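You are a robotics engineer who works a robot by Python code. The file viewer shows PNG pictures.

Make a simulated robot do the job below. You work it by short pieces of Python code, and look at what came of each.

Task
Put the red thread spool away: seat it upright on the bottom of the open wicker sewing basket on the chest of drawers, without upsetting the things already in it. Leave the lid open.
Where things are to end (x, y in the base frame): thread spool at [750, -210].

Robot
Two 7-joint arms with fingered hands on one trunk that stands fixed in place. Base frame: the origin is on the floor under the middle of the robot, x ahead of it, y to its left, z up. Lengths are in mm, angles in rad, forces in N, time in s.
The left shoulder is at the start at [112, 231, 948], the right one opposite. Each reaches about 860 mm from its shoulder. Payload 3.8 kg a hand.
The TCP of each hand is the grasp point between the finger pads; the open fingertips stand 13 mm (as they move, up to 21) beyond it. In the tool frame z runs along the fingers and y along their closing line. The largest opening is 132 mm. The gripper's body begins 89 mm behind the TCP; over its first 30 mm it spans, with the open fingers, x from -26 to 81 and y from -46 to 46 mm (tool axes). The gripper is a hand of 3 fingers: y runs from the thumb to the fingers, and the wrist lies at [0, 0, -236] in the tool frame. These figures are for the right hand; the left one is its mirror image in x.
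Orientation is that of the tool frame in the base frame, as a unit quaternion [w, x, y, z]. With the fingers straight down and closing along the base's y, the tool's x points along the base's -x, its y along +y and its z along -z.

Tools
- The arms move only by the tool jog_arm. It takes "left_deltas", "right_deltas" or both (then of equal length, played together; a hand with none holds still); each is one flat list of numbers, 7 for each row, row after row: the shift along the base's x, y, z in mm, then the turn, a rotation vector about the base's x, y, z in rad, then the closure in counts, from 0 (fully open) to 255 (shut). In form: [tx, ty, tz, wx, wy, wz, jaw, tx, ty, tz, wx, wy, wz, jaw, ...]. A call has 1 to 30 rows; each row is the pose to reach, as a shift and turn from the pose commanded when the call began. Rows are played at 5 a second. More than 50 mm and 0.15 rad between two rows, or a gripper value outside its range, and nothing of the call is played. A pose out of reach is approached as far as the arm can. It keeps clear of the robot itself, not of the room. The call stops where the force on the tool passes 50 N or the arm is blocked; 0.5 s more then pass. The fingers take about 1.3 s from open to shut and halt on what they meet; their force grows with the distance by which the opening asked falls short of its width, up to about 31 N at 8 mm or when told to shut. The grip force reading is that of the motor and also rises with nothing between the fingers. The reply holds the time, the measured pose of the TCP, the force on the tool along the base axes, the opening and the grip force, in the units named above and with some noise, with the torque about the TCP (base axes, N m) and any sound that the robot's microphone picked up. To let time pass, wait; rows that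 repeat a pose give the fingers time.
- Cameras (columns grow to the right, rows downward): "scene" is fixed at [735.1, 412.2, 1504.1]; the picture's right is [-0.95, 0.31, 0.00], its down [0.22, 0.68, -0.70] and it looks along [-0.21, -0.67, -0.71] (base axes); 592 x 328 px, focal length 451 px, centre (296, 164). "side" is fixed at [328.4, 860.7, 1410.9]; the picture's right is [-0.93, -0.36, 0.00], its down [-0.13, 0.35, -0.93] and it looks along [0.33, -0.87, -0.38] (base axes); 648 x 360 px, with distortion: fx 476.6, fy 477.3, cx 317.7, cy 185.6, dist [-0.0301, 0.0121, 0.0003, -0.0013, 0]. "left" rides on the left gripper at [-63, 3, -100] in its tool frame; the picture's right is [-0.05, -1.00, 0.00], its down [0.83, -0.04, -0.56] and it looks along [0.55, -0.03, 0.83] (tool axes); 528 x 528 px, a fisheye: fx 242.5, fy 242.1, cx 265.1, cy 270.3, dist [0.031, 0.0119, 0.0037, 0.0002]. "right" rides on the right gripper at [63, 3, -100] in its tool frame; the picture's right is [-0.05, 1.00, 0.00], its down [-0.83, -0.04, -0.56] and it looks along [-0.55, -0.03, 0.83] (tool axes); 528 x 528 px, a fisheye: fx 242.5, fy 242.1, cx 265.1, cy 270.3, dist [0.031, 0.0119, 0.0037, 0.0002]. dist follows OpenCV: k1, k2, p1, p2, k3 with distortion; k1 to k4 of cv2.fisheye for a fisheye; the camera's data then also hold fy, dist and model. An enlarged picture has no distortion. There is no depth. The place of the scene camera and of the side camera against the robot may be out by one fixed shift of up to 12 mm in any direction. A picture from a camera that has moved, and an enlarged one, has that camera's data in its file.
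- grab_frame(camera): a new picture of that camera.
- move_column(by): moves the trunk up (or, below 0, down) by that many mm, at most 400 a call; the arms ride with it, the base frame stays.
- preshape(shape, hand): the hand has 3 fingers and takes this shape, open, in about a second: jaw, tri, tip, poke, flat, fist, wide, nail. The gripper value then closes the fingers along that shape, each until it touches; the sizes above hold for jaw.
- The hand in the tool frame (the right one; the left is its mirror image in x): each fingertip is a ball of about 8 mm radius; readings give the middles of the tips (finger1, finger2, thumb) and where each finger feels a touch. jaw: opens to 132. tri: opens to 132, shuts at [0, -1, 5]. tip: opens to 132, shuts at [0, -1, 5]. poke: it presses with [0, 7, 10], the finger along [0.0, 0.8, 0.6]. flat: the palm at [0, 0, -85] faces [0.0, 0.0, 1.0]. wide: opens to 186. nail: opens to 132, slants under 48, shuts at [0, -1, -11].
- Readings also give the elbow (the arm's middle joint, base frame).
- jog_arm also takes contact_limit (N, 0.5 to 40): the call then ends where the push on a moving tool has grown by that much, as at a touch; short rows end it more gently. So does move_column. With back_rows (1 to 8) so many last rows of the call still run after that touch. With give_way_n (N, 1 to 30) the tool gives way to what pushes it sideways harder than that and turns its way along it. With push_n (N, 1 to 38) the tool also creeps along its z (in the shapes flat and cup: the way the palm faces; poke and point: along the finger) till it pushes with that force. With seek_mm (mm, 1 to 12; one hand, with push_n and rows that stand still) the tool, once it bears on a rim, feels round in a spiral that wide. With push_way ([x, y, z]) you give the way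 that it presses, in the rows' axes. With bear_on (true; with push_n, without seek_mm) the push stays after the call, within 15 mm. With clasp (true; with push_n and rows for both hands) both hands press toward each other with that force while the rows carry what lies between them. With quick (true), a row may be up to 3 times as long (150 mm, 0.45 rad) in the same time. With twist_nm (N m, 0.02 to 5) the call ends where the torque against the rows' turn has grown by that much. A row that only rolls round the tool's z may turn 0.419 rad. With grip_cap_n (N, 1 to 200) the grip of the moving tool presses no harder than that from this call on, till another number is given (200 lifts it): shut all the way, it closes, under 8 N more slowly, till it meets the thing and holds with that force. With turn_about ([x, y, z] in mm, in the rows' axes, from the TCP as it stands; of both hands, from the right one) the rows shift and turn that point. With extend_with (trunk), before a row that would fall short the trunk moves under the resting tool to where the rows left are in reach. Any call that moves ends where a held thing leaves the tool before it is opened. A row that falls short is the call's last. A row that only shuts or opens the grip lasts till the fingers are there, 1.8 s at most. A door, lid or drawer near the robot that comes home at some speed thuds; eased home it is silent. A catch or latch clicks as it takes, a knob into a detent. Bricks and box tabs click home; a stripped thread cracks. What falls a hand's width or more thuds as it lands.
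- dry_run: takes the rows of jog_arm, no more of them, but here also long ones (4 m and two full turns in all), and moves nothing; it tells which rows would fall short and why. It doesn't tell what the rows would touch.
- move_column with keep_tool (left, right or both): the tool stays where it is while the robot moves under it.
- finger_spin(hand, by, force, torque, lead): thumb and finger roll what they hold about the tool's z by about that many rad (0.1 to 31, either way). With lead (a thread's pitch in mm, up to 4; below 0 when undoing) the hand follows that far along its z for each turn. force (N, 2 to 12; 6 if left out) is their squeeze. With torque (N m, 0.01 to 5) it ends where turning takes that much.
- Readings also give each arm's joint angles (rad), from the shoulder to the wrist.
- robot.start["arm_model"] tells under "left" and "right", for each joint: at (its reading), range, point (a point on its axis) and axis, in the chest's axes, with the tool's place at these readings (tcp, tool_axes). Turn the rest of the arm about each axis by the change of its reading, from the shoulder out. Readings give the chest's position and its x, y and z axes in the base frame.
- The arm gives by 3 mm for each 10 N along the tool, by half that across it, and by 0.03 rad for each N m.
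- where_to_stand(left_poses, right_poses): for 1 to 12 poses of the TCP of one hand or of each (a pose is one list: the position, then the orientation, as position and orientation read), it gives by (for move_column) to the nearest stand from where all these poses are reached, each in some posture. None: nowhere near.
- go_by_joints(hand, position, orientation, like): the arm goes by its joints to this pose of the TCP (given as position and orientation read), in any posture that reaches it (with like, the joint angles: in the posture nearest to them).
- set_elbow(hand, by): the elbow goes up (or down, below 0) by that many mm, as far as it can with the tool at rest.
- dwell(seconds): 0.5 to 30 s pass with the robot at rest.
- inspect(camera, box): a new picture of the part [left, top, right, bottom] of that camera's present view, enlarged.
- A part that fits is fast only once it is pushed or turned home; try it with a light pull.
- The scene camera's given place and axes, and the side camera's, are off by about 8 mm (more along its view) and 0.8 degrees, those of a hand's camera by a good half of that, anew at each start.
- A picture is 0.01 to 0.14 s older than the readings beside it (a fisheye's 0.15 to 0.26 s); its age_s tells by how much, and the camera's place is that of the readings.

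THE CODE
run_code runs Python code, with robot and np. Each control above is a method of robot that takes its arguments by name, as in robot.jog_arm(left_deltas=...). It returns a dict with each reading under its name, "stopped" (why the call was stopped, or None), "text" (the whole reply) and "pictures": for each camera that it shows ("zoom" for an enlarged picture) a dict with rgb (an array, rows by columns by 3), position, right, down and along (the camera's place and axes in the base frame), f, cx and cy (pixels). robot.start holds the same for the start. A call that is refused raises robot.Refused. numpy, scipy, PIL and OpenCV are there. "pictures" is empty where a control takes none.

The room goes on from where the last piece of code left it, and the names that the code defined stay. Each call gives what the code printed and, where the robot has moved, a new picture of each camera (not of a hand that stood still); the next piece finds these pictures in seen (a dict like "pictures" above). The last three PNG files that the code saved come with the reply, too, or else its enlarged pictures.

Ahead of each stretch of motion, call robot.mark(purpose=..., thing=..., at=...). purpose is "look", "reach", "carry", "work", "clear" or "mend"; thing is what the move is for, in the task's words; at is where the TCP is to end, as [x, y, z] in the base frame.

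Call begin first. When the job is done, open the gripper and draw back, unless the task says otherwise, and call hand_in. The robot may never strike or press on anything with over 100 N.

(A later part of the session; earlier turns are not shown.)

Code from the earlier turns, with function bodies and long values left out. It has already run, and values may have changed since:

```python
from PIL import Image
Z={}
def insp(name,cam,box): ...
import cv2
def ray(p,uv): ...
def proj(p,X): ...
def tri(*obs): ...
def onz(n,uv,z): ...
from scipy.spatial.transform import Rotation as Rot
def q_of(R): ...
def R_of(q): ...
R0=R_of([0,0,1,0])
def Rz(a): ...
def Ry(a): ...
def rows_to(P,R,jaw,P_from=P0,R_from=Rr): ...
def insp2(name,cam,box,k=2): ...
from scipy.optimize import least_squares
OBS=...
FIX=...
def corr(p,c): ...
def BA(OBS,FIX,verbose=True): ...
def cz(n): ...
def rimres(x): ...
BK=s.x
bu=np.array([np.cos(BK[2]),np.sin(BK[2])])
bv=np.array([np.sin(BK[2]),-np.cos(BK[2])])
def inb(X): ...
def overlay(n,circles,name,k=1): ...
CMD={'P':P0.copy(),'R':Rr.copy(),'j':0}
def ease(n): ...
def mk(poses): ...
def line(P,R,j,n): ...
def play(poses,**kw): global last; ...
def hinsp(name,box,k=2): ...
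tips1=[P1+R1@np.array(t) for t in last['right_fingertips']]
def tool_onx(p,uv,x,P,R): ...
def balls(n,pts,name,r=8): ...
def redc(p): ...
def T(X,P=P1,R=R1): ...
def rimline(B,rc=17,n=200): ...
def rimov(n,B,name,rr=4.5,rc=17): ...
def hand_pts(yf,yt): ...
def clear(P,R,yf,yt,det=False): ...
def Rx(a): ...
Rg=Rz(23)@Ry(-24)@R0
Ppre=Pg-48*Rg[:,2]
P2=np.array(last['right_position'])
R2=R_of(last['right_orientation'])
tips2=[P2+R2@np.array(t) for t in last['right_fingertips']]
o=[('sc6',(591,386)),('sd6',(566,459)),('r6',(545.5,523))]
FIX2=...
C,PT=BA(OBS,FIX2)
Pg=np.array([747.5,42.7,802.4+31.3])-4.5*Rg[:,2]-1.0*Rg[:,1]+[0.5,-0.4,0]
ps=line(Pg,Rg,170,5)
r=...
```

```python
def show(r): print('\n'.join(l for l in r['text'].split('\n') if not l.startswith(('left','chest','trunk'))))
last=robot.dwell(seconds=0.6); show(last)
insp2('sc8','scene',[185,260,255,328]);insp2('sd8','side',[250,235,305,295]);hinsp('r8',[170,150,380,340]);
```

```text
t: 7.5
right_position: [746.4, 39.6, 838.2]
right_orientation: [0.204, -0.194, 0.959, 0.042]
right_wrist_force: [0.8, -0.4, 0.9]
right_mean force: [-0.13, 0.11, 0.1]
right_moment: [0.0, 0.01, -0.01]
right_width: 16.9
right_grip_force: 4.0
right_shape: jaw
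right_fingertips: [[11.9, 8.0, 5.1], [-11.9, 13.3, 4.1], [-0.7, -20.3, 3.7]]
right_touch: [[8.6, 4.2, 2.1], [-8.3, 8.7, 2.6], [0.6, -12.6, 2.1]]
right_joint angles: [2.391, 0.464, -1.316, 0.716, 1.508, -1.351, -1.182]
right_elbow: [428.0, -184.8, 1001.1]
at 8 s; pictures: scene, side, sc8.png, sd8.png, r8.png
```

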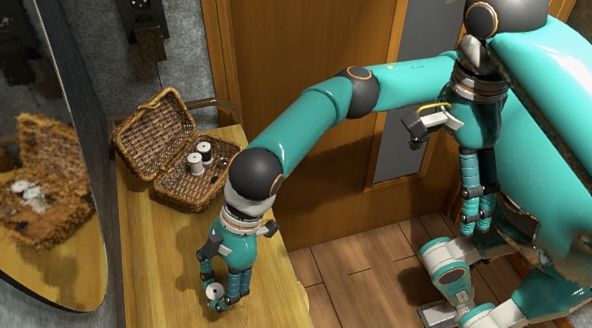

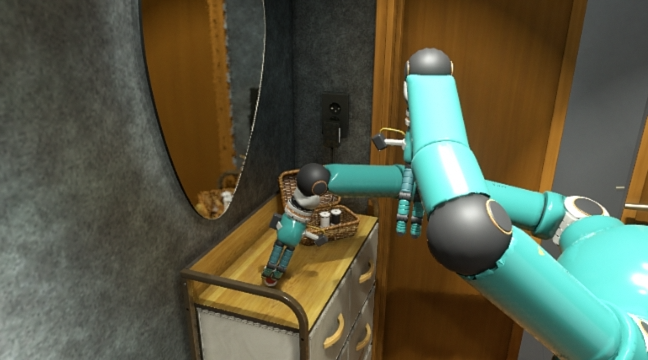

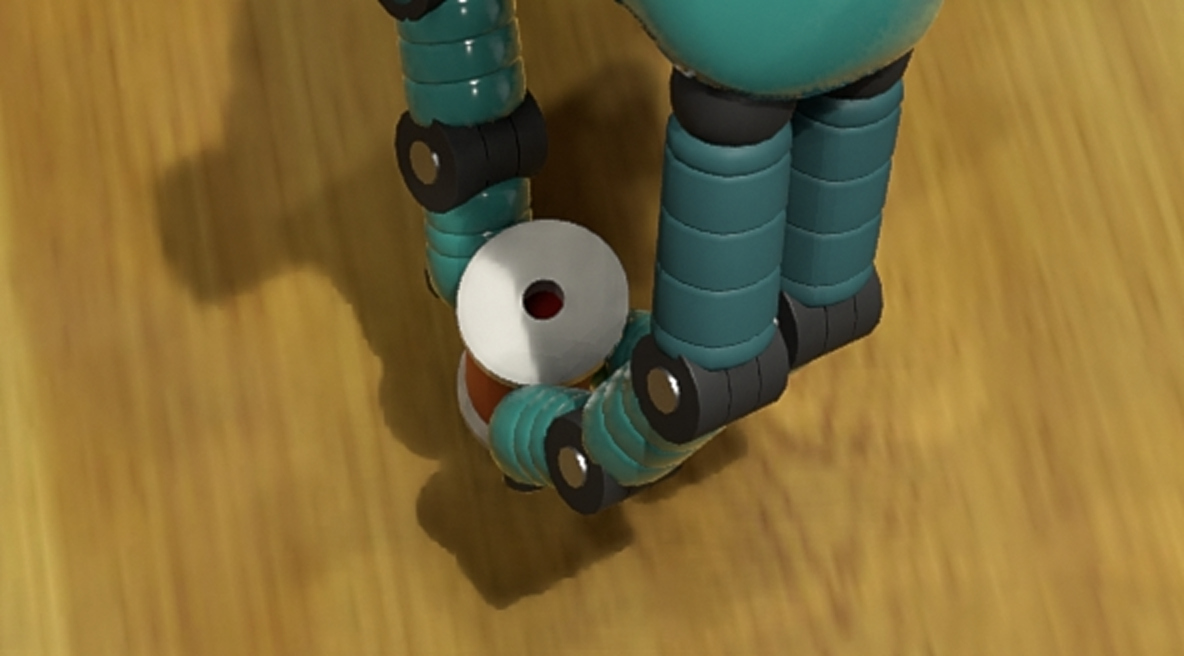

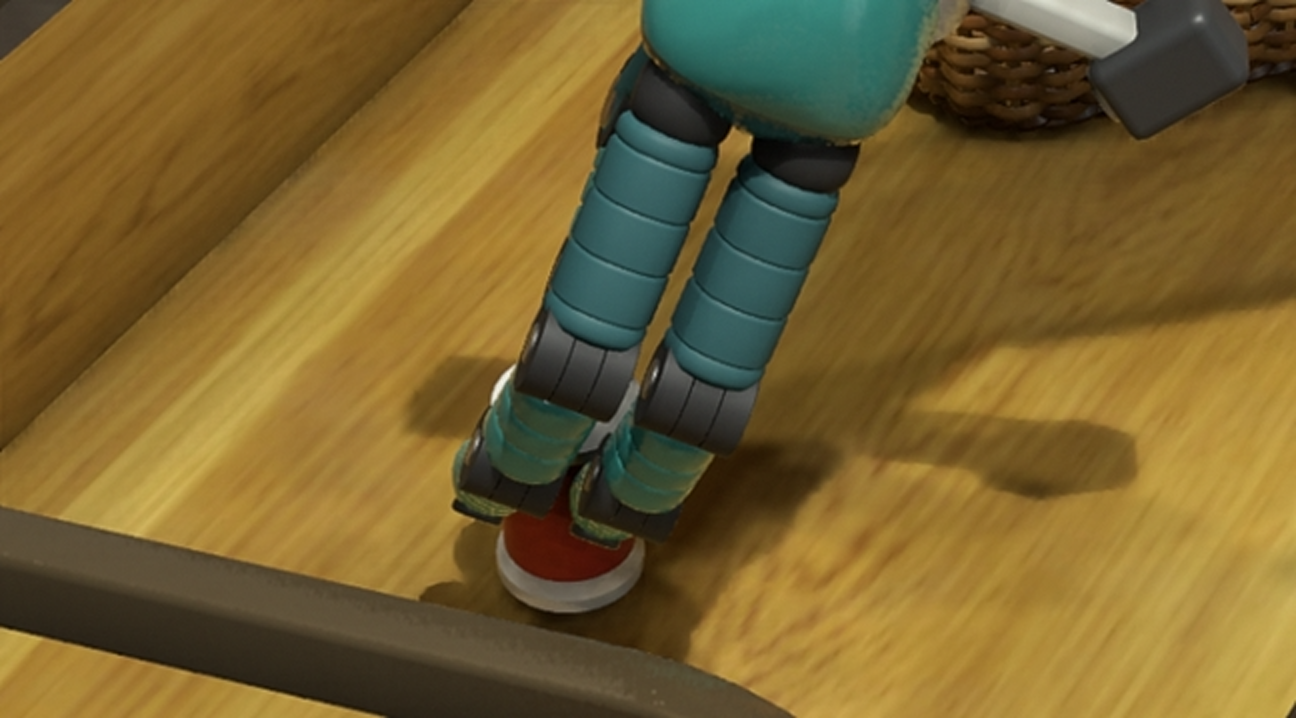

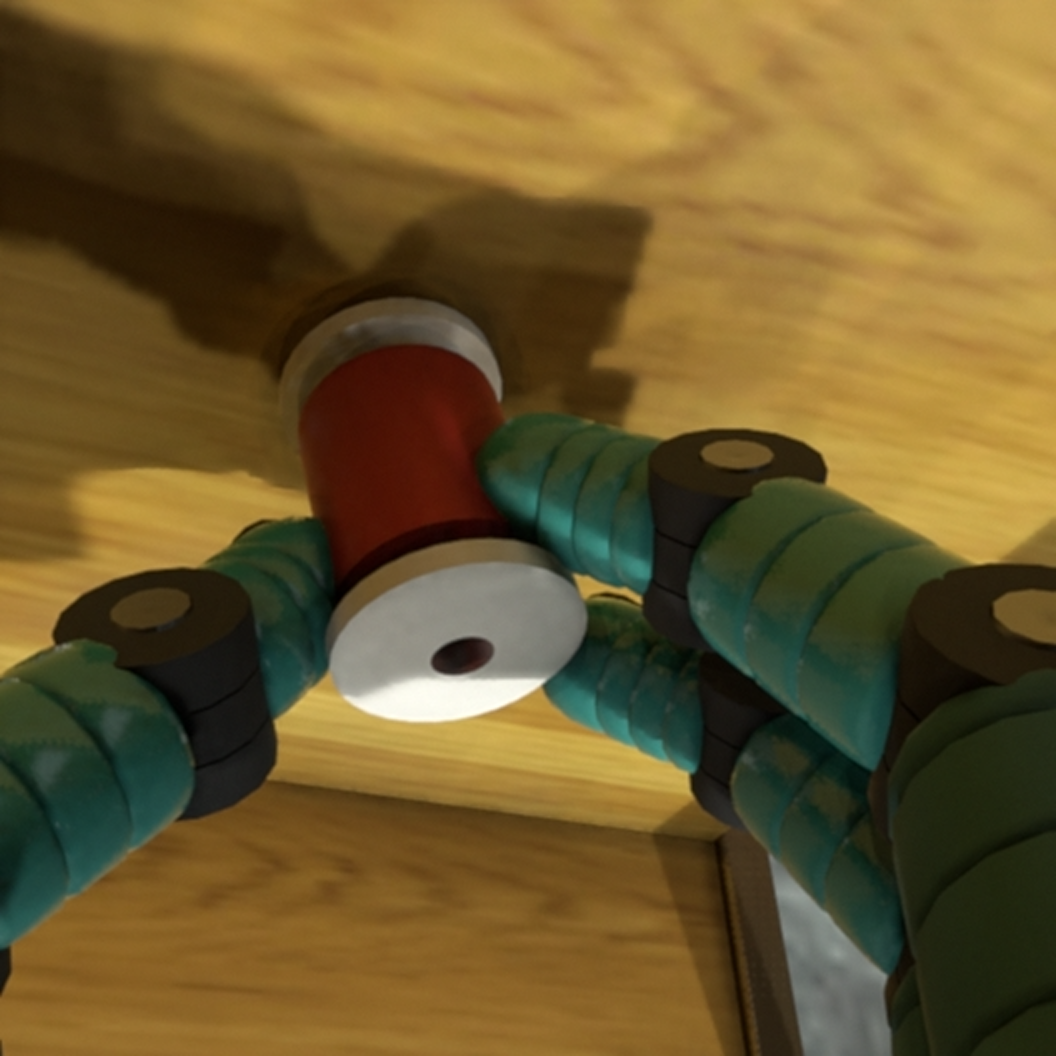

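```python
HS=41.6;RS=14.1
def circ(c,ax,r,n=240):
    a=np.cross(ax,[1,0,0.]);a/=np.linalg.norm(a);b=np.cross(ax,a);t=np.linspace(0,2*np.pi,n)[:,None]
    return c+r*(a*np.cos(t)+b*np.sin(t))
def projn(p,X):
    d=X-p['position']; z=d@p['along']; return np.c_[p['cx']+p['f']*(d@p['right'])/z,p['cy']+p['f']*(d@p['down'])/z]
def pdist(poly,q):
    a=poly[:-1];b=poly[1:];e=b-a;t=np.clip(((q-a)*e).sum(1)/(e*e).sum(1),0,1);d=q-(a+t[:,None]*e);i=np.argmin((d*d).sum(1))
    return np.linalg.norm(d[i])*np.sign(e[i,0]*d[i,1]-e[i,1]*d[i,0])
def fitsp(holes,tops,bots,x0):
    Q={n:cz(n) for n in set([h[0] for h in holes]+list(tops)+list(bots))}
    def res(x):
        c=x[:3];ax=np.array([x[3],x[4],1]);ax/=np.linalg.norm(ax);r=[]
        for n,uv in holes: r+=list((proj(Q[n],c)-uv)*np.linalg.norm(c-Q[n]['position'])/Q[n]['f'])
        for D,cc in ((tops,c),(bots,c-HS*ax)):
            for n,l in D.items():
                poly=projn(Q[n],circ(cc,ax,RS)); s=np.linalg.norm(cc-Q[n]['position'])/Q[n]['f']
                r+=[pdist(poly,np.array(q,float))*s for q in l]
        return np.array(r)
    s=least_squares(res,x0,x_scale=[1,1,1,.02,.02],diff_step=None); ax=np.array([s.x[3],s.x[4],1]);ax/=np.linalg.norm(ax)
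    print('top',s.x[:3].round(1),'axis',ax.round(3),'lean',np.degrees(np.arccos(ax[2])).round(1),'bottom',(s.x[:3]-HS*ax).round(1),'res',s.fun.round(1))
    return s.x[:3],ax
def spov(n,c,ax,name):
    p=cz(n); im=p['rgb'].copy()
    for cc in (c,c-HS*ax):
        for uv in projn(p,circ(cc,ax,RS,50)): cv2.circle(im,(int(round(uv[0])),int(round(uv[1]))),1,(0,255,0),-1)
    Image.fromarray(im).save(name)
c,ax=fitsp([('r8',(462,655)),('sc8',(543,299))],{'r8':[(329,660),(420,720),(587,622),(545,686),(365,706),(500,560),(430,568),(370,600)],'sc8':[(457,305),(545,219),(629,297),(545,383)]},
  {'r8':[(400,297),(340,312),(295,350),(460,308),(492,340)],'sd8':[(565,612),(520,599),(615,598)]},[747,42,845,0,.1])
P3=np.array(last['right_position']); R3=R_of(last['right_orientation'])
ct=R3.T@(c-P3); at=R3.T@ax; print('in tool',ct.round(1),at.round(3),(ct-HS*at).round(1),'true up in tool',R3[2].round(3))
spov('r8',c,ax,'o1.png');spov('sc8',c,ax,'o2.png');spov('sd8',c,ax,'o3.png')
```

```text
top [746.6  38.4 845.8] axis [-0.113  0.177  0.978] lean 12.1 bottom [751.3  31.1 805.1] res [ 0.2 -0.8 -0.3 -0.1  0.4 -0.1 -0.5  0.1 -0.3 -0.2  0.1  0.1 -0.4 -0.5
  0.2  0.1 -0.2 -0.1  0.2  0.  -0.   0.2 -0.2  0.1]
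in tool [-2.8 -1.1 -7.1] [-0.365  0.208 -0.907] [12.4 -9.8 30.7] true up in tool [-0.407  0.001 -0.913]
at 8 s; pictures: o1.png, o2.png, o3.png
```

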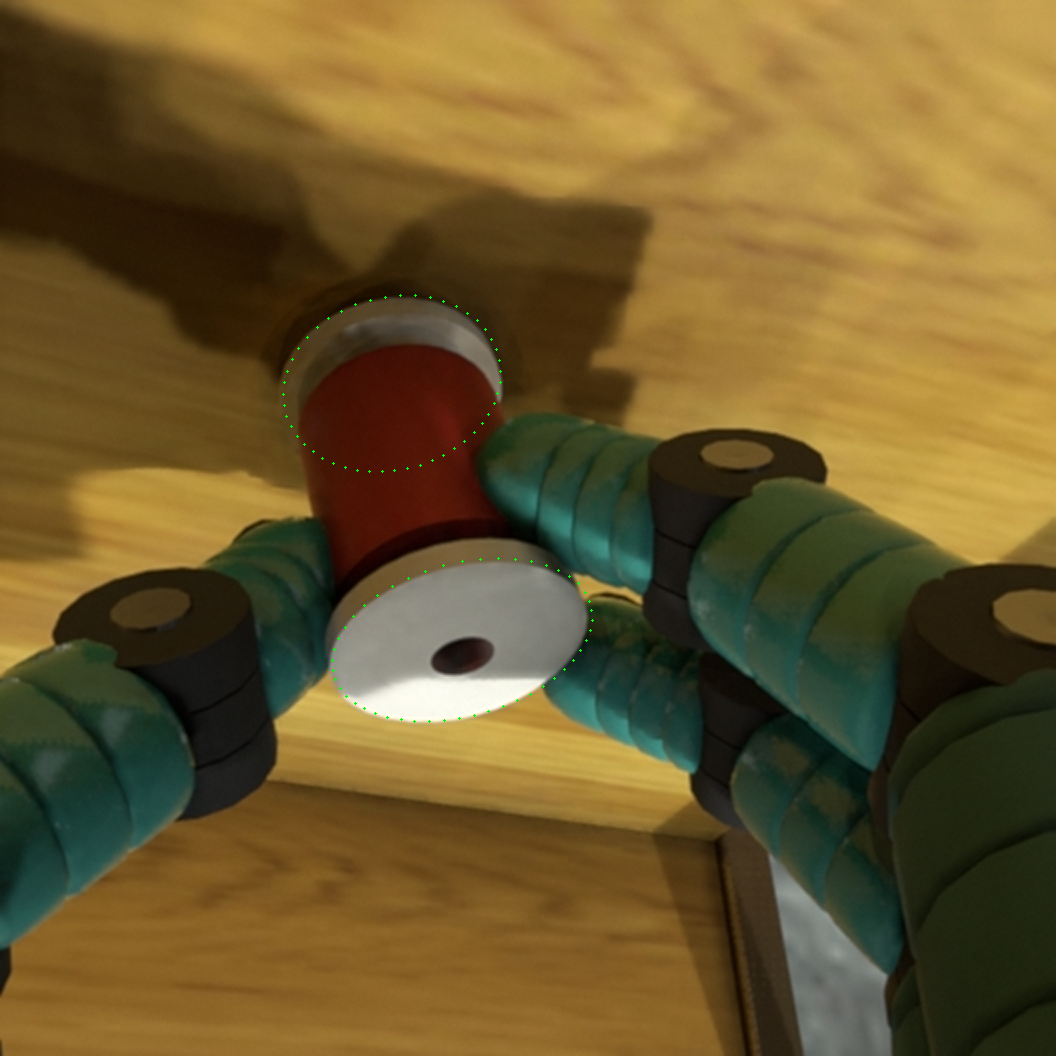

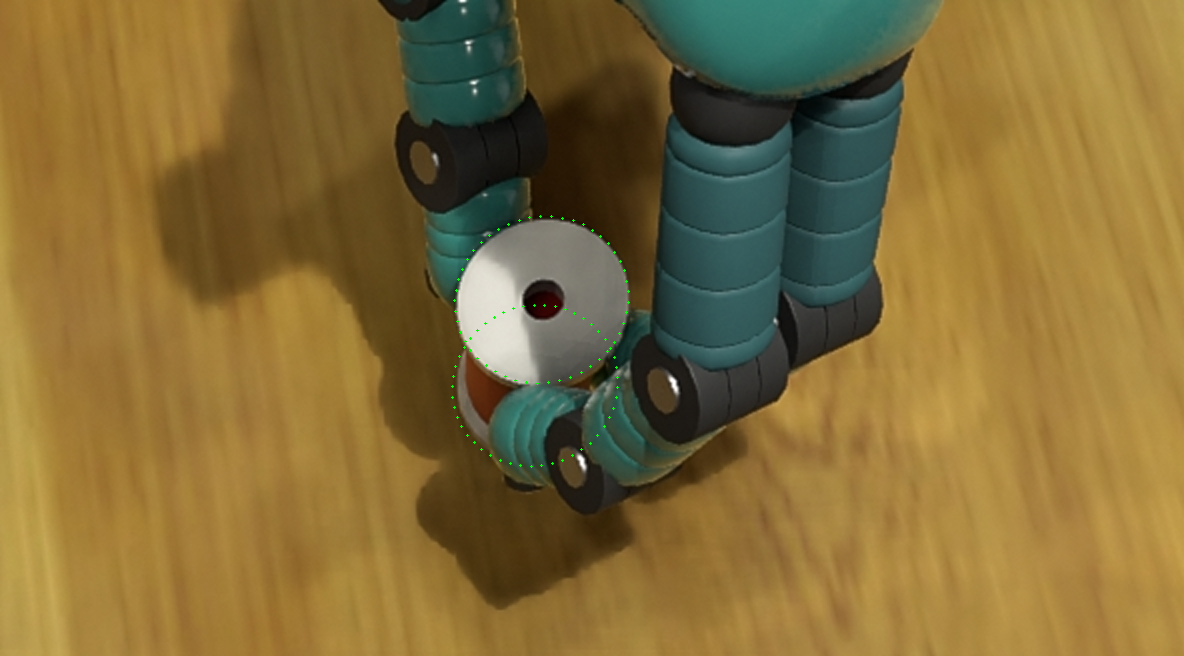

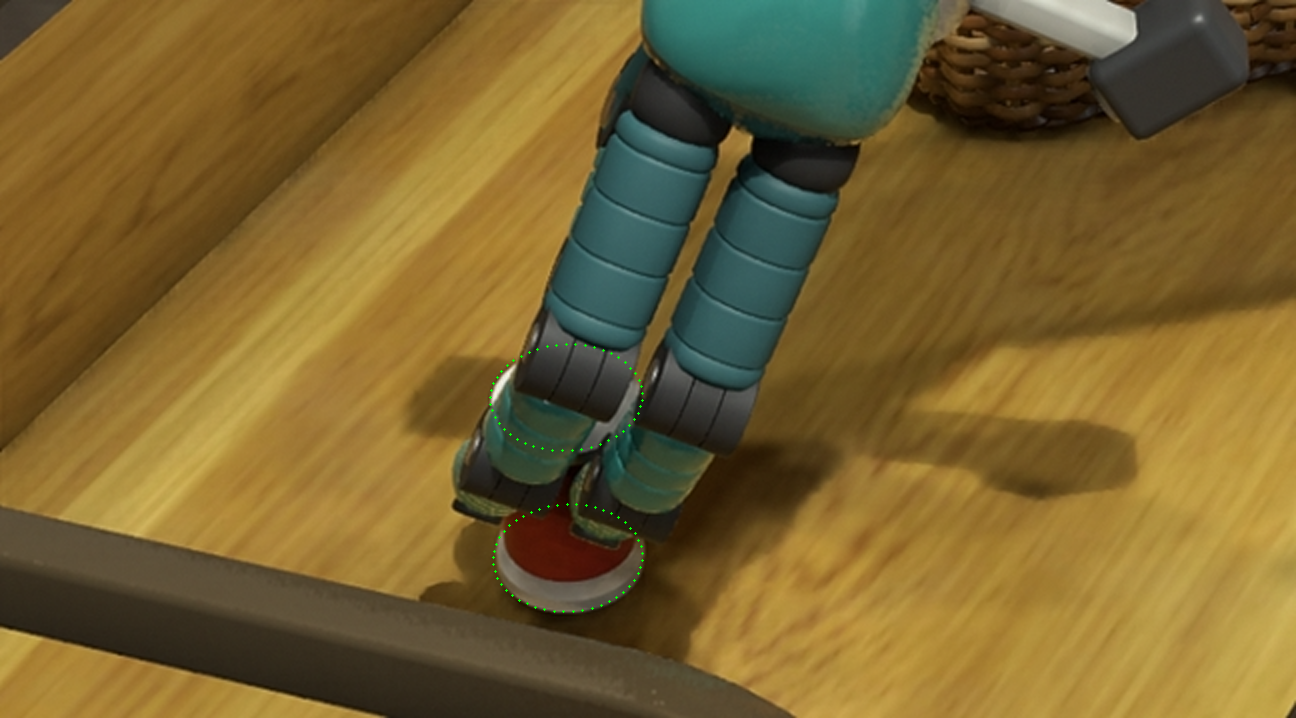

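```python
print('tips seen',tool_onx(cz('r8'),(535,465),12,P3,R3),tool_onx(cz('r8'),(598,650),-12,P3,R3))
print('discs: f2',tool_onx(cz('sc8'),(573,467),-21,P3,R3),tool_onx(cz('sc8'),(662,390),-22,P3,R3),'thumb',tool_onx(cz('sc8'),(424,161),-9,P3,R3))
print('hand cam: f1',tool_onx(cz('r8'),(737,455),19.5,P3,R3),tool_onx(cz('r8'),(1045,615),20.5,P3,R3),'thumb',tool_onx(cz('r8'),(150,608),7,P3,R3))
Z['r8f']=dict(robot.grab_frame(camera='right')['pictures']['right'],cam='right',Rt=R3,Pt=P3)
print('thumb mid',tool_onx(cz('r8f'),(125,298),8,P3,R3))
for nm,a,b in (('loop tip',(495,92),(618,37)),('loop root',(395,108),(537,58))):
    PT[nm]=tri((cz('sc2'),a),(cz('sd2'),b))[0]
def B3(al,pe,z): return np.r_[BK[:2]+al*bu+pe*bv,z]
LID=np.array([B3(al,62+(103-62)*s,853+(954-853)*s) for al,s in [(a,0) for a in np.linspace(-70,70,29)]+[(a,1) for a in np.linspace(-70,70,29)]+[(sg*85,s) for sg in (1,-1) for s in np.linspace(.12,.88,20)]])
LOOP=np.array([PT['loop root']+(PT['loop tip']-PT['loop root'])*s for s in np.linspace(0,1,10)])
def body_d(P,R,X):
    q=(X-P)@R
    def box(lo,hi,rr):
        lo=np.array(lo)+rr;hi=np.array(hi)-rr; d=np.maximum(lo-q,q-hi); return np.linalg.norm(np.maximum(d,0),axis=1)+np.minimum(d.max(1),0)-rr
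    cyl=np.hypot(np.maximum(np.hypot(q[:,0],q[:,1])-38,0),np.maximum(np.maximum(q[:,2]+138,-280-q[:,2]),0))
    return np.minimum.reduce([box([-28,-46,-138],[28,46,-85],10),box([20,-14,-120],[81,20,-89],3),box([-45,-14,-135],[-20,14,-95],2),cyl])
def hand_pts3(ys):
    out=[]
    for x,sg,y in zip((12,-12,0),(1,1,-1),ys):
        sl=np.radians(np.interp(y,[8,35,74],[53,39,5]))
        a=np.array([y,4.7 if sg>0 else 3.8]); b=a+22*np.array([np.sin(sl),-np.cos(sl)])
        my=np.interp(y,[8,35,74],[48,57,60]); m=np.array([my,b[1]-np.sqrt(35.5**2-(my-b[0])**2)]); c=np.array([35,-90])
        for p,q,r0,r1 in ((a,b,8,9),(b,m,9.5,10),(m,c,10.5,11)):
            for t in np.linspace(0,1,10):
                e=p+(q-p)*t; out.append([x,sg*e[0],e[1],r0+(r1-r0)*t])
    return np.array(out)
def clear3(P,R,ys):
    H=hand_pts3(ys); X=P+H[:,:3]@R.T; r=H[:,3]
    RL=rimline(np.r_[BK[:3],BK[3]-1,BK[4:]],22)
    d=X[:,:2]-BK[:2]; a=np.abs(d@bu); b=np.abs(d@bv); rc=22
    qx=a-(BK[3]-1-rc); qy=b-(BK[4]-rc)
    sd=np.hypot(np.maximum(qx,0),np.maximum(qy,0))+np.minimum(np.maximum(qx,qy),0)-rc
    rim=(np.hypot(sd,np.maximum(X[:,2]-BK[5],0))-4.5-r)
    ws=(np.hypot(np.maximum(np.hypot(*(X[:,:2]-PT['white'][:2]).T)-14,0),np.maximum(X[:,2]-850,0))-r).min()
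    lid=min((np.linalg.norm(X[:,None]-LID[None],axis=2)-r[:,None]).min(),body_d(P,R,LID).min())-4.5
    loop=min((np.linalg.norm(X[:,None]-LOOP[None],axis=2)-r[:,None]).min(),body_d(P,R,LOOP).min())-4
    bd=min(body_d(P,R,RL).min()-4.5,body_d(P,R,np.array([PT['white'],PT['black']])).min()-10)
    return [round(float(v),1) for v in (rim[:30].min(),rim[30:60].min(),rim[60:].min(),ws,lid,loop,bd)]
def upright(at,yaw):
    R=Rz(yaw)@Ry(-24)@R0; a=R@at; w=np.cross(a,[0,0,1.]); s=np.linalg.norm(w)
    return Rot.from_rotvec(w/s*np.arcsin(s)).as_matrix()@R
print('f1 f2 thumb white lid loop body')
for yaw in (-20,-10,0,10,20,25,30,35,40,47):
    R=upright(at,yaw); P=np.array([750,-210,807.6])-R@(ct-HS*at)
    r=robot.dry_run(right_deltas=mk([(P+[0,0,60],R,120),(P,R,120)]))
    print(yaw,P.round(),clear3(P,R,(11,15,22)),clear3(P,R,(24,24,26)),'loop on way',min(clear3(P+[0,0,z],R,(11,15,22))[5] for z in range(0,70,10)),r['text'][:22].strip())
```

```text
tips seen [12.   7.2  6. ] [-12.   14.5   5.4]
discs: f2 [-21.   32.5 -11.4] [-22.   45.  -42.7] thumb [ -9.  -30.  -14.2]
hand cam: f1 [ 19.5  24.9 -11.1] [ 20.5  38.7 -41.8] thumb [  7.  -31.2 -13.2]
thumb mid [  8.  -50.9 -41.8]
f1 f2 thumb white lid loop body
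-20 [ 751. -208.  842.] [9.1, 5.6, 32.3, -3.0, 39.8, 56.2, 51.1] [1.9, 0.8, 31.1, -4.9, 38.7, 56.2, 51.1] loop on way 50.2 every row is in reach
-10 [ 751. -207.  842.] [10.7, 6.3, 26.1, -5.3, 32.6, 50.6, 46.7] [5.8, 1.5, 24.6, -7.3, 31.5, 50.6, 46.7] loop on way 42.7 every row is in reach
0 [ 750. -207.  842.] [8.3, 7.6, 19.6, -4.0, 24.9, 45.1, 41.9] [3.8, 3.0, 17.9, -5.5, 23.8, 45.1, 41.9] loop on way 33.2 every row is in reach
10 [ 750. -207.  842.] [6.9, 9.5, 13.4, 0.1, 17.6, 34.7, 40.9] [1.5, 5.3, 11.6, -0.5, 16.4, 34.7, 40.9] loop on way 24.3 every row is in reach
20 [ 749. -207.  842.] [6.5, 11.7, 8.2, 6.6, 11.3, 24.9, 44.6] [0.4, 8.2, 6.3, 6.4, 10.1, 24.9, 44.6] loop on way 16.6 every row is in reach
25 [ 749. -208.  842.] [6.6, 12.9, 6.0, 10.4, 8.7, 20.7, 44.8] [0.2, 9.8, 4.1, 10.4, 7.5, 20.7, 44.8] loop on way 12.3 every row is in reach
30 [ 749. -208.  842.] [7.0, 14.1, 4.2, 14.3, 6.6, 17.2, 44.2] [0.2, 11.5, 2.2, 14.5, 5.2, 17.2, 44.2] loop on way 7.9 every row is in reach
35 [ 748. -208.  842.] [7.5, 15.3, 2.7, 18.2, 4.7, 14.6, 43.0] [0.5, 11.3, 0.7, 18.7, 3.4, 14.6, 43.0] loop on way 4.1 every row is in reach
40 [ 748. -208.  842.] [8.4, 14.4, 1.5, 22.2, 3.2, 9.1, 39.1] [1.1, 10.5, -0.6, 22.9, 1.9, 9.1, 39.1] loop on way 1.9 every row is in reach
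47 [ 748. -208.  842.] [9.9, 13.4, 0.3, 27.7, 1.6, 1.4, 35.4] [2.4, 9.7, -1.7, 28.6, 0.3, 1.4, 35.4] loop on way -2.6 right hand would fall
at 8 s; pictures: scene, side
```

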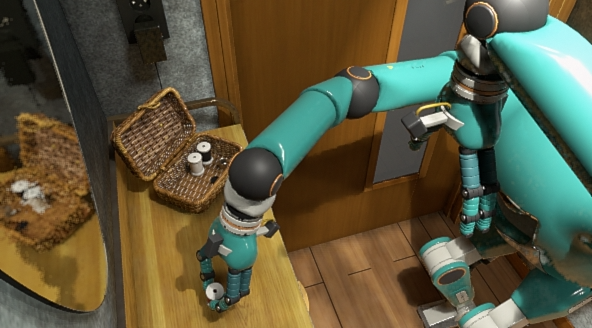

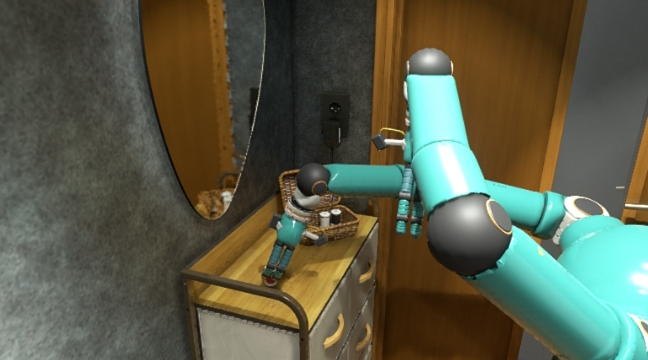

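```python
def hand_pts3(ys):
    out=[]
    for x,sg,y in zip((12,-12,0),(1,1,-1),ys):
        if sg>0:
            k=[8,14,35]; a=np.array([y,5]); b=np.array([np.interp(y,k,[25,31,49]),-11]); m=np.array([np.interp(y,k,[39,44,56]),np.interp(y,k,[-42,-43,-47])])
        else:
            k=[20,37]; a=np.array([y,3.8]); b=np.array([np.interp(y,k,[32,48]),-13.5]); m=np.array([np.interp(y,k,[51,59]),np.interp(y,k,[-42,-47])])
        c=np.array([35,-90])
        for p,q,r0,r1 in ((a,b,8,9),(b,m,9.5,10),(m,c,10.5,11)):
            for t in np.linspace(0,1,10):
                e=p+(q-p)*t; out.append([x,sg*e[0],e[1],r0+(r1-r0)*t])
    return np.array(out)
for yaw in (20,25,30,35):
    R=upright(at,yaw); P=np.array([750,-210,807.6])-R@(ct-HS*at)
    print(yaw,clear3(P,R,(8,14,21)),clear3(P,R,(24,24,26)))
Rp=upright(at,26); Pp=np.array([750,-210,807.6])-Rp@(ct-HS*at)
Pab=Pp+[-2,2,58]
A=CMD['P'].copy(); ctrl=[A,A+[-8,0,85],Pab+[-8,110,22],Pab]
w=Rot.from_matrix(Rp@CMD['R'].T).as_rotvec(); ps=[]
for s in ease(14):
    P=(1-s)**3*ctrl[0]+3*s*(1-s)**2*ctrl[1]+3*s*s*(1-s)*ctrl[2]+s**3*ctrl[3]
    u=np.clip((s-.08)/.85,0,1); R=Rot.from_rotvec(w*u).as_matrix()@CMD['R']
    ps.append((P,R,255)); print(P.round(),(P+R@(ct-HS*at)).round(),min(clear3(P,R,(8,14,21))))
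d=robot.dry_run(right_deltas=mk(ps))['text']; print(d)
if d.startswith('every'):
    robot.mark(purpose='carry',thing='red thread spool',at=Pp.round().tolist())
    r=play(ps)
    insp2('sc9','scene',[125,85,255,220]);insp2('sd9','side',[272,160,365,248]);hinsp('r9',[130,110,400,380]);
```

```text
20 [10.3, 12.2, 10.6, 7.1, 11.8, 24.9, 44.6] [0.4, 8.0, 8.2, 6.6, 10.7, 24.9, 44.6]
25 [10.6, 13.3, 8.6, 10.5, 9.3, 20.7, 44.8] [0.2, 9.6, 6.1, 10.3, 8.2, 20.7, 44.8]
30 [11.1, 14.3, 6.8, 14.1, 7.2, 17.2, 44.2] [0.2, 11.4, 4.2, 14.2, 6.0, 17.2, 44.2]
35 [11.8, 15.4, 5.3, 17.7, 5.6, 14.6, 43.0] [0.5, 11.3, 2.7, 18.2, 4.1, 14.6, 43.0]
[746.  41. 841.] [751.  32. 808.] 126.0
[745.  39. 851.] [750.  31. 818.] 127.5
[744.  35. 864.] [749.  27. 831.] 127.7
[743.  26. 879.] [747.  18. 845.] 124.7
[742.  10. 892.] [746.   3. 858.] 117.6
[741. -13. 902.] [745. -19. 868.] 106.6
[741. -41. 909.] [744. -47. 875.] 90.4
[741. -73. 912.] [744. -78. 878.] 71.3
[ 742. -107.  912.] [ 744. -111.  878.] 52.3
[ 743. -138.  910.] [ 745. -142.  876.] 43.9
[ 744. -166.  907.] [ 746. -169.  872.] 40.8
[ 746. -187.  903.] [ 747. -190.  869.] 34.8
[ 747. -201.  901.] [ 748. -203.  867.] 21.8
[ 747. -206.  900.] [ 748. -208.  866.] 17.3
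every row is in reach
right fingertips at the last pose, as now bent (base frame): [[734.0, -201.0, 893.0], [752.0, -188.0, 903.0], [756.0, -222.0, 892.0]]
t: 10.7
right_position: [746.0, -205.4, 899.4]
right_orientation: [0.161, -0.2, 0.956, 0.143]
right_wrist_force: [1.2, -0.3, -0.7]
right_moment: [0.01, -0.02, 0.02]
right_width: 14.9
right_grip_force: 5.5
right_shape: jaw
right_fingertips: [[11.9, 8.0, 5.1], [-11.6, 13.7, 4.3], [-0.7, -20.3, 3.7]]
right_touch: [[8.1, 4.3, 4.0], [-7.8, 9.3, 2.6], [1.3, -13.1, 1.6]]
right_joint angles: [2.321, 0.951, -1.141, 0.731, 1.751, -1.562, -1.632]
right_elbow: [409.9, -341.9, 1015.7]
right joints allow a turn about the tool's z of: [4.712, -1.396]
trunk travel left (down, up): [-225.0, 257.0]
chest position: [68.5, 0.8, 932.6]
chest axes: [[0.8019, 0.0, -0.5974], [0.0, 1.0, 0.0], [0.5974, 0.0, 0.8019]]
at 11 s; pictures: scene, right, side, sc9.png, sd9.png, r9.png
```

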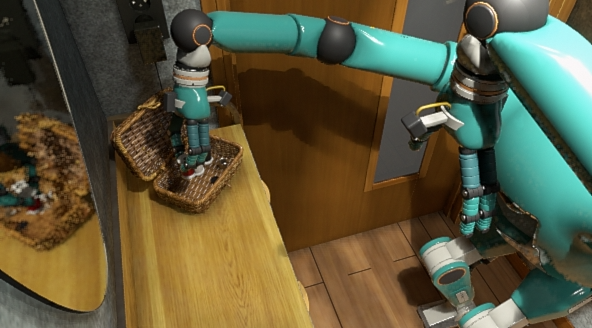

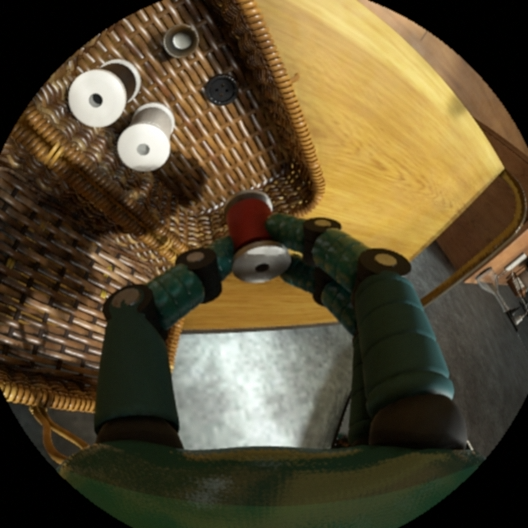

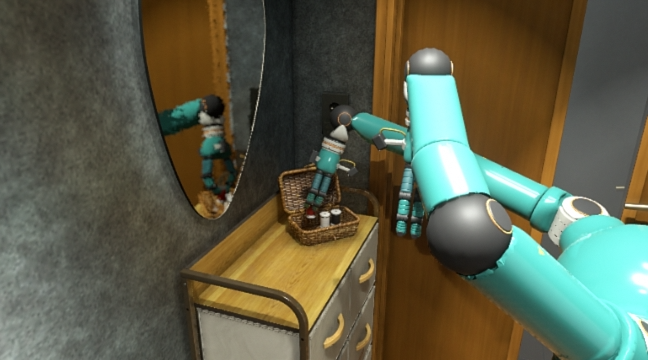

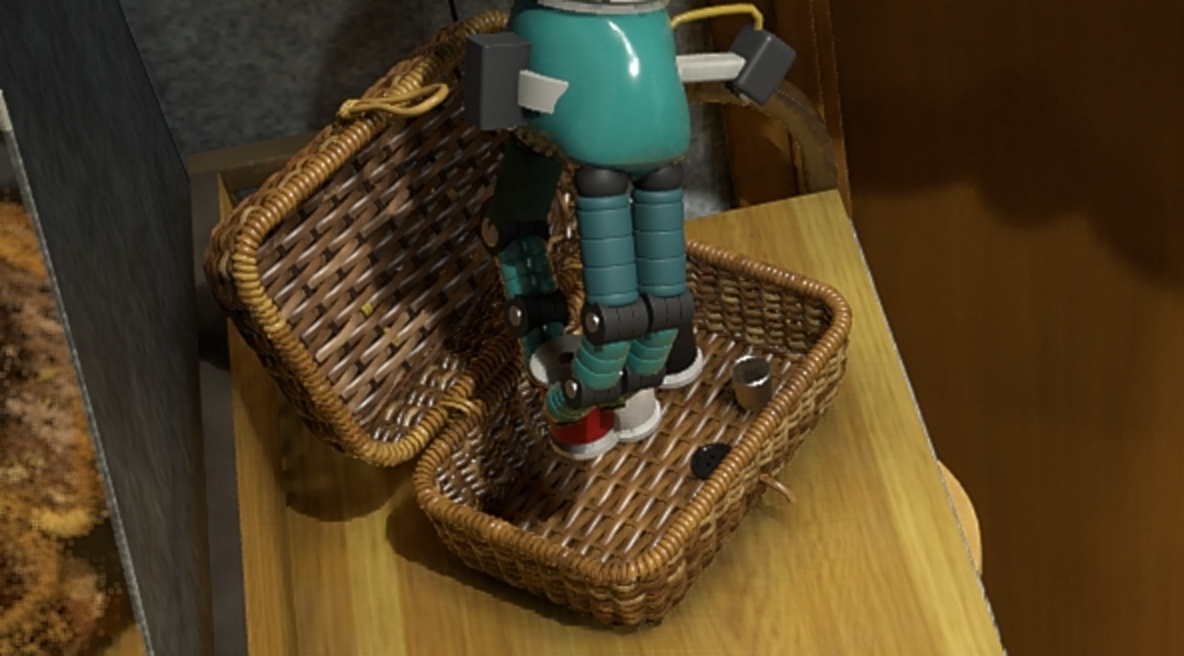

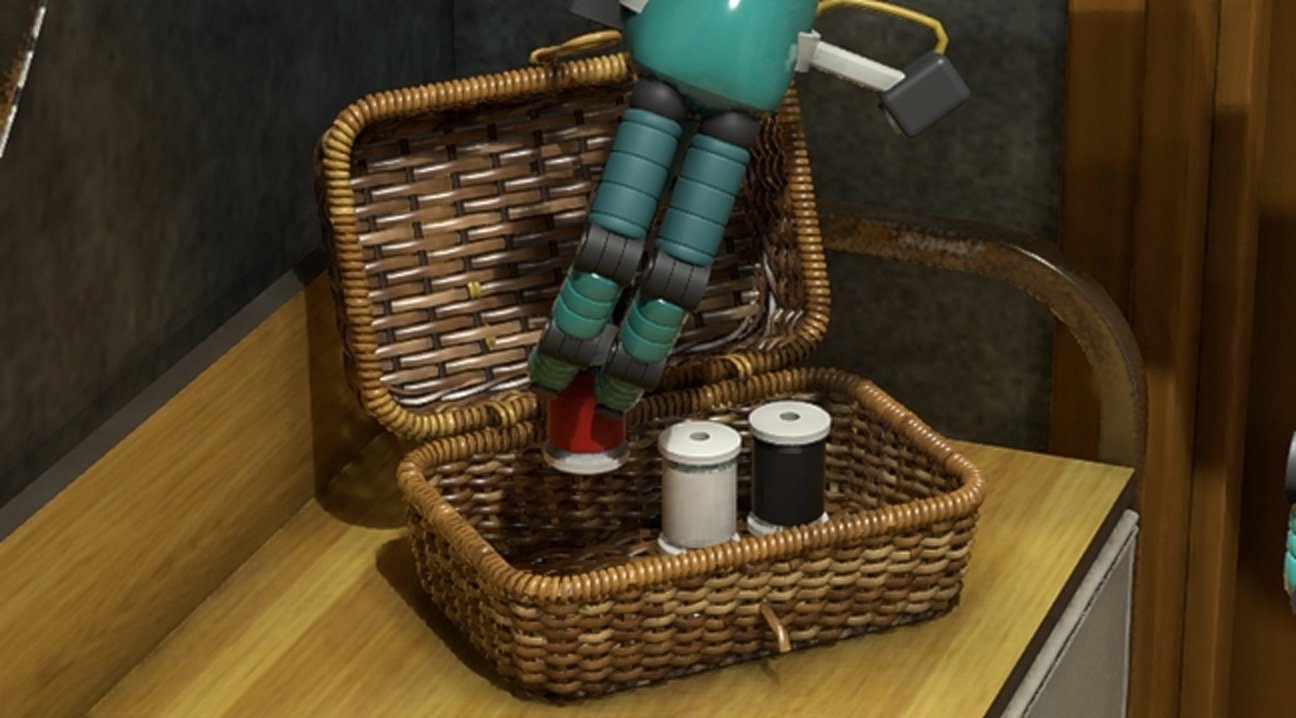

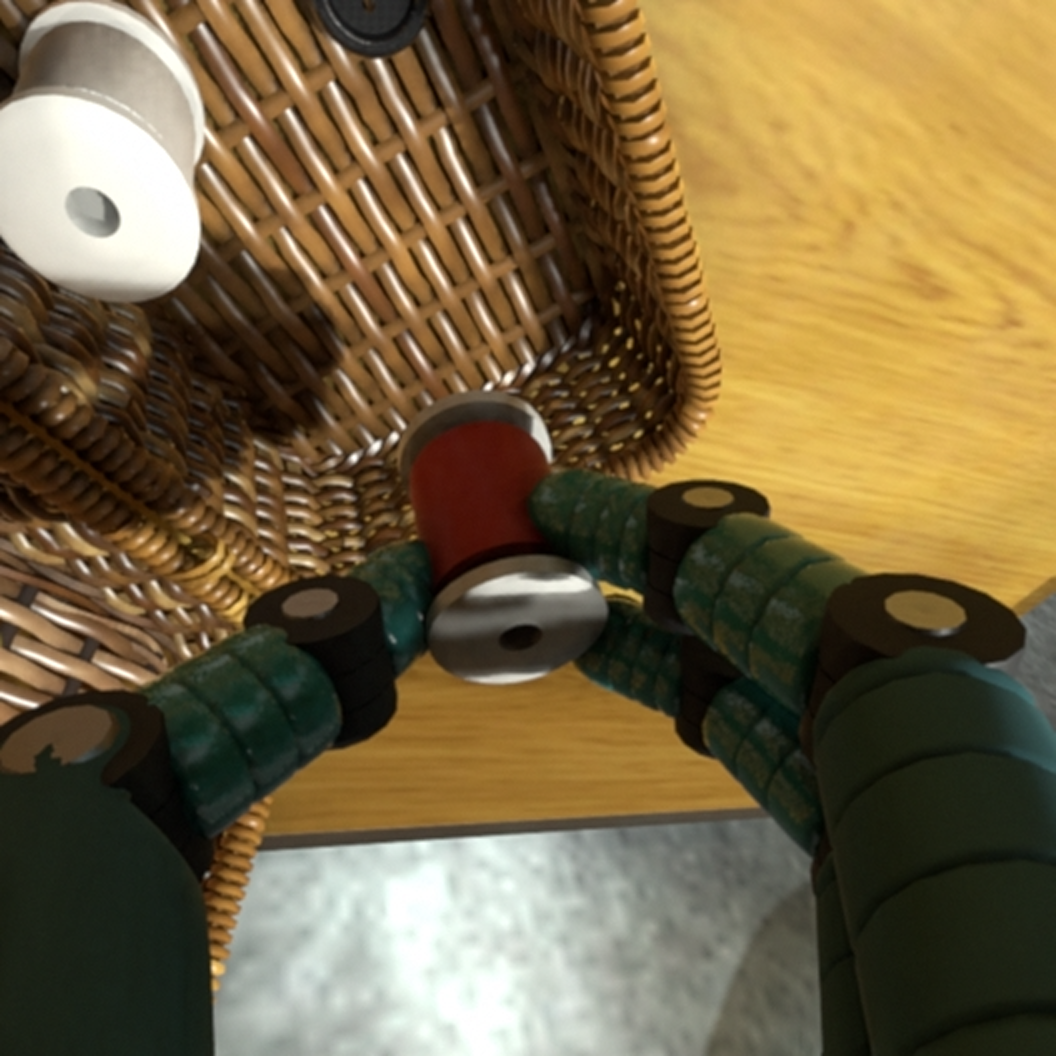

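```python
P4=np.array(last['right_position']); R4=R_of(last['right_orientation'])
print('white pred',proj(cz('r9'),PT['white']),'seen (93,212)', onz(cz('r9'),(93,212),PT['white'][2]))
print('pred top',P4+R4@ct,R4@at)
c,ax=fitsp([('r9',(520,637))],{'r9':[(429,640),(500,684),(607,615),(575,660),(455,675),(540,572),(490,580),(450,604)]},
  {'r9':[(480,391),(440,403),(408,432),(520,398),(545,422)],'sd9':[(585,474),(555,467),(615,467),(544,456),(628,454)],'sc9':[(585,460),(560,452),(610,450)]},list(P4+R4@ct)+[0,0.01])
ct2=R4.T@(c-P4); at2=R4.T@ax; print('in tool',ct2.round(1),at2.round(3),(ct2-HS*at2).round(1))
spov('r9',c,ax,'o1.png');spov('sd9',c,ax,'o2.png');rimov('r9',BK,'o3.png',4.2,22)
```

```text
white pred [117.94145534 215.03277609] seen (93,212) [ 730.1 -270.6  849.2]
pred top [ 747.15063814 -207.81746141  906.59049434] [ 6.54605369e-04 -2.38803802e-04  9.99999757e-01]
top [ 748.  -208.9  907.1] axis [ 0.01  -0.027  1.   ] lean 1.7 bottom [ 747.6 -207.8  865.5] res [-0.  -0.5 -0.1 -0.  -0.3 -0.2 -0.2  0.1  0.2 -0.  -0.2 -0.3 -0.  -0.1
 -0.3  0.5 -0.  -0.3 -0.4 -0.4  0.4 -0.9  0.3]
in tool [-3.3 -2.4 -7.7] [-0.365  0.181 -0.913] [11.8 -9.9 30.3]
at 11 s; pictures: o1.png, o2.png, o3.png
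```

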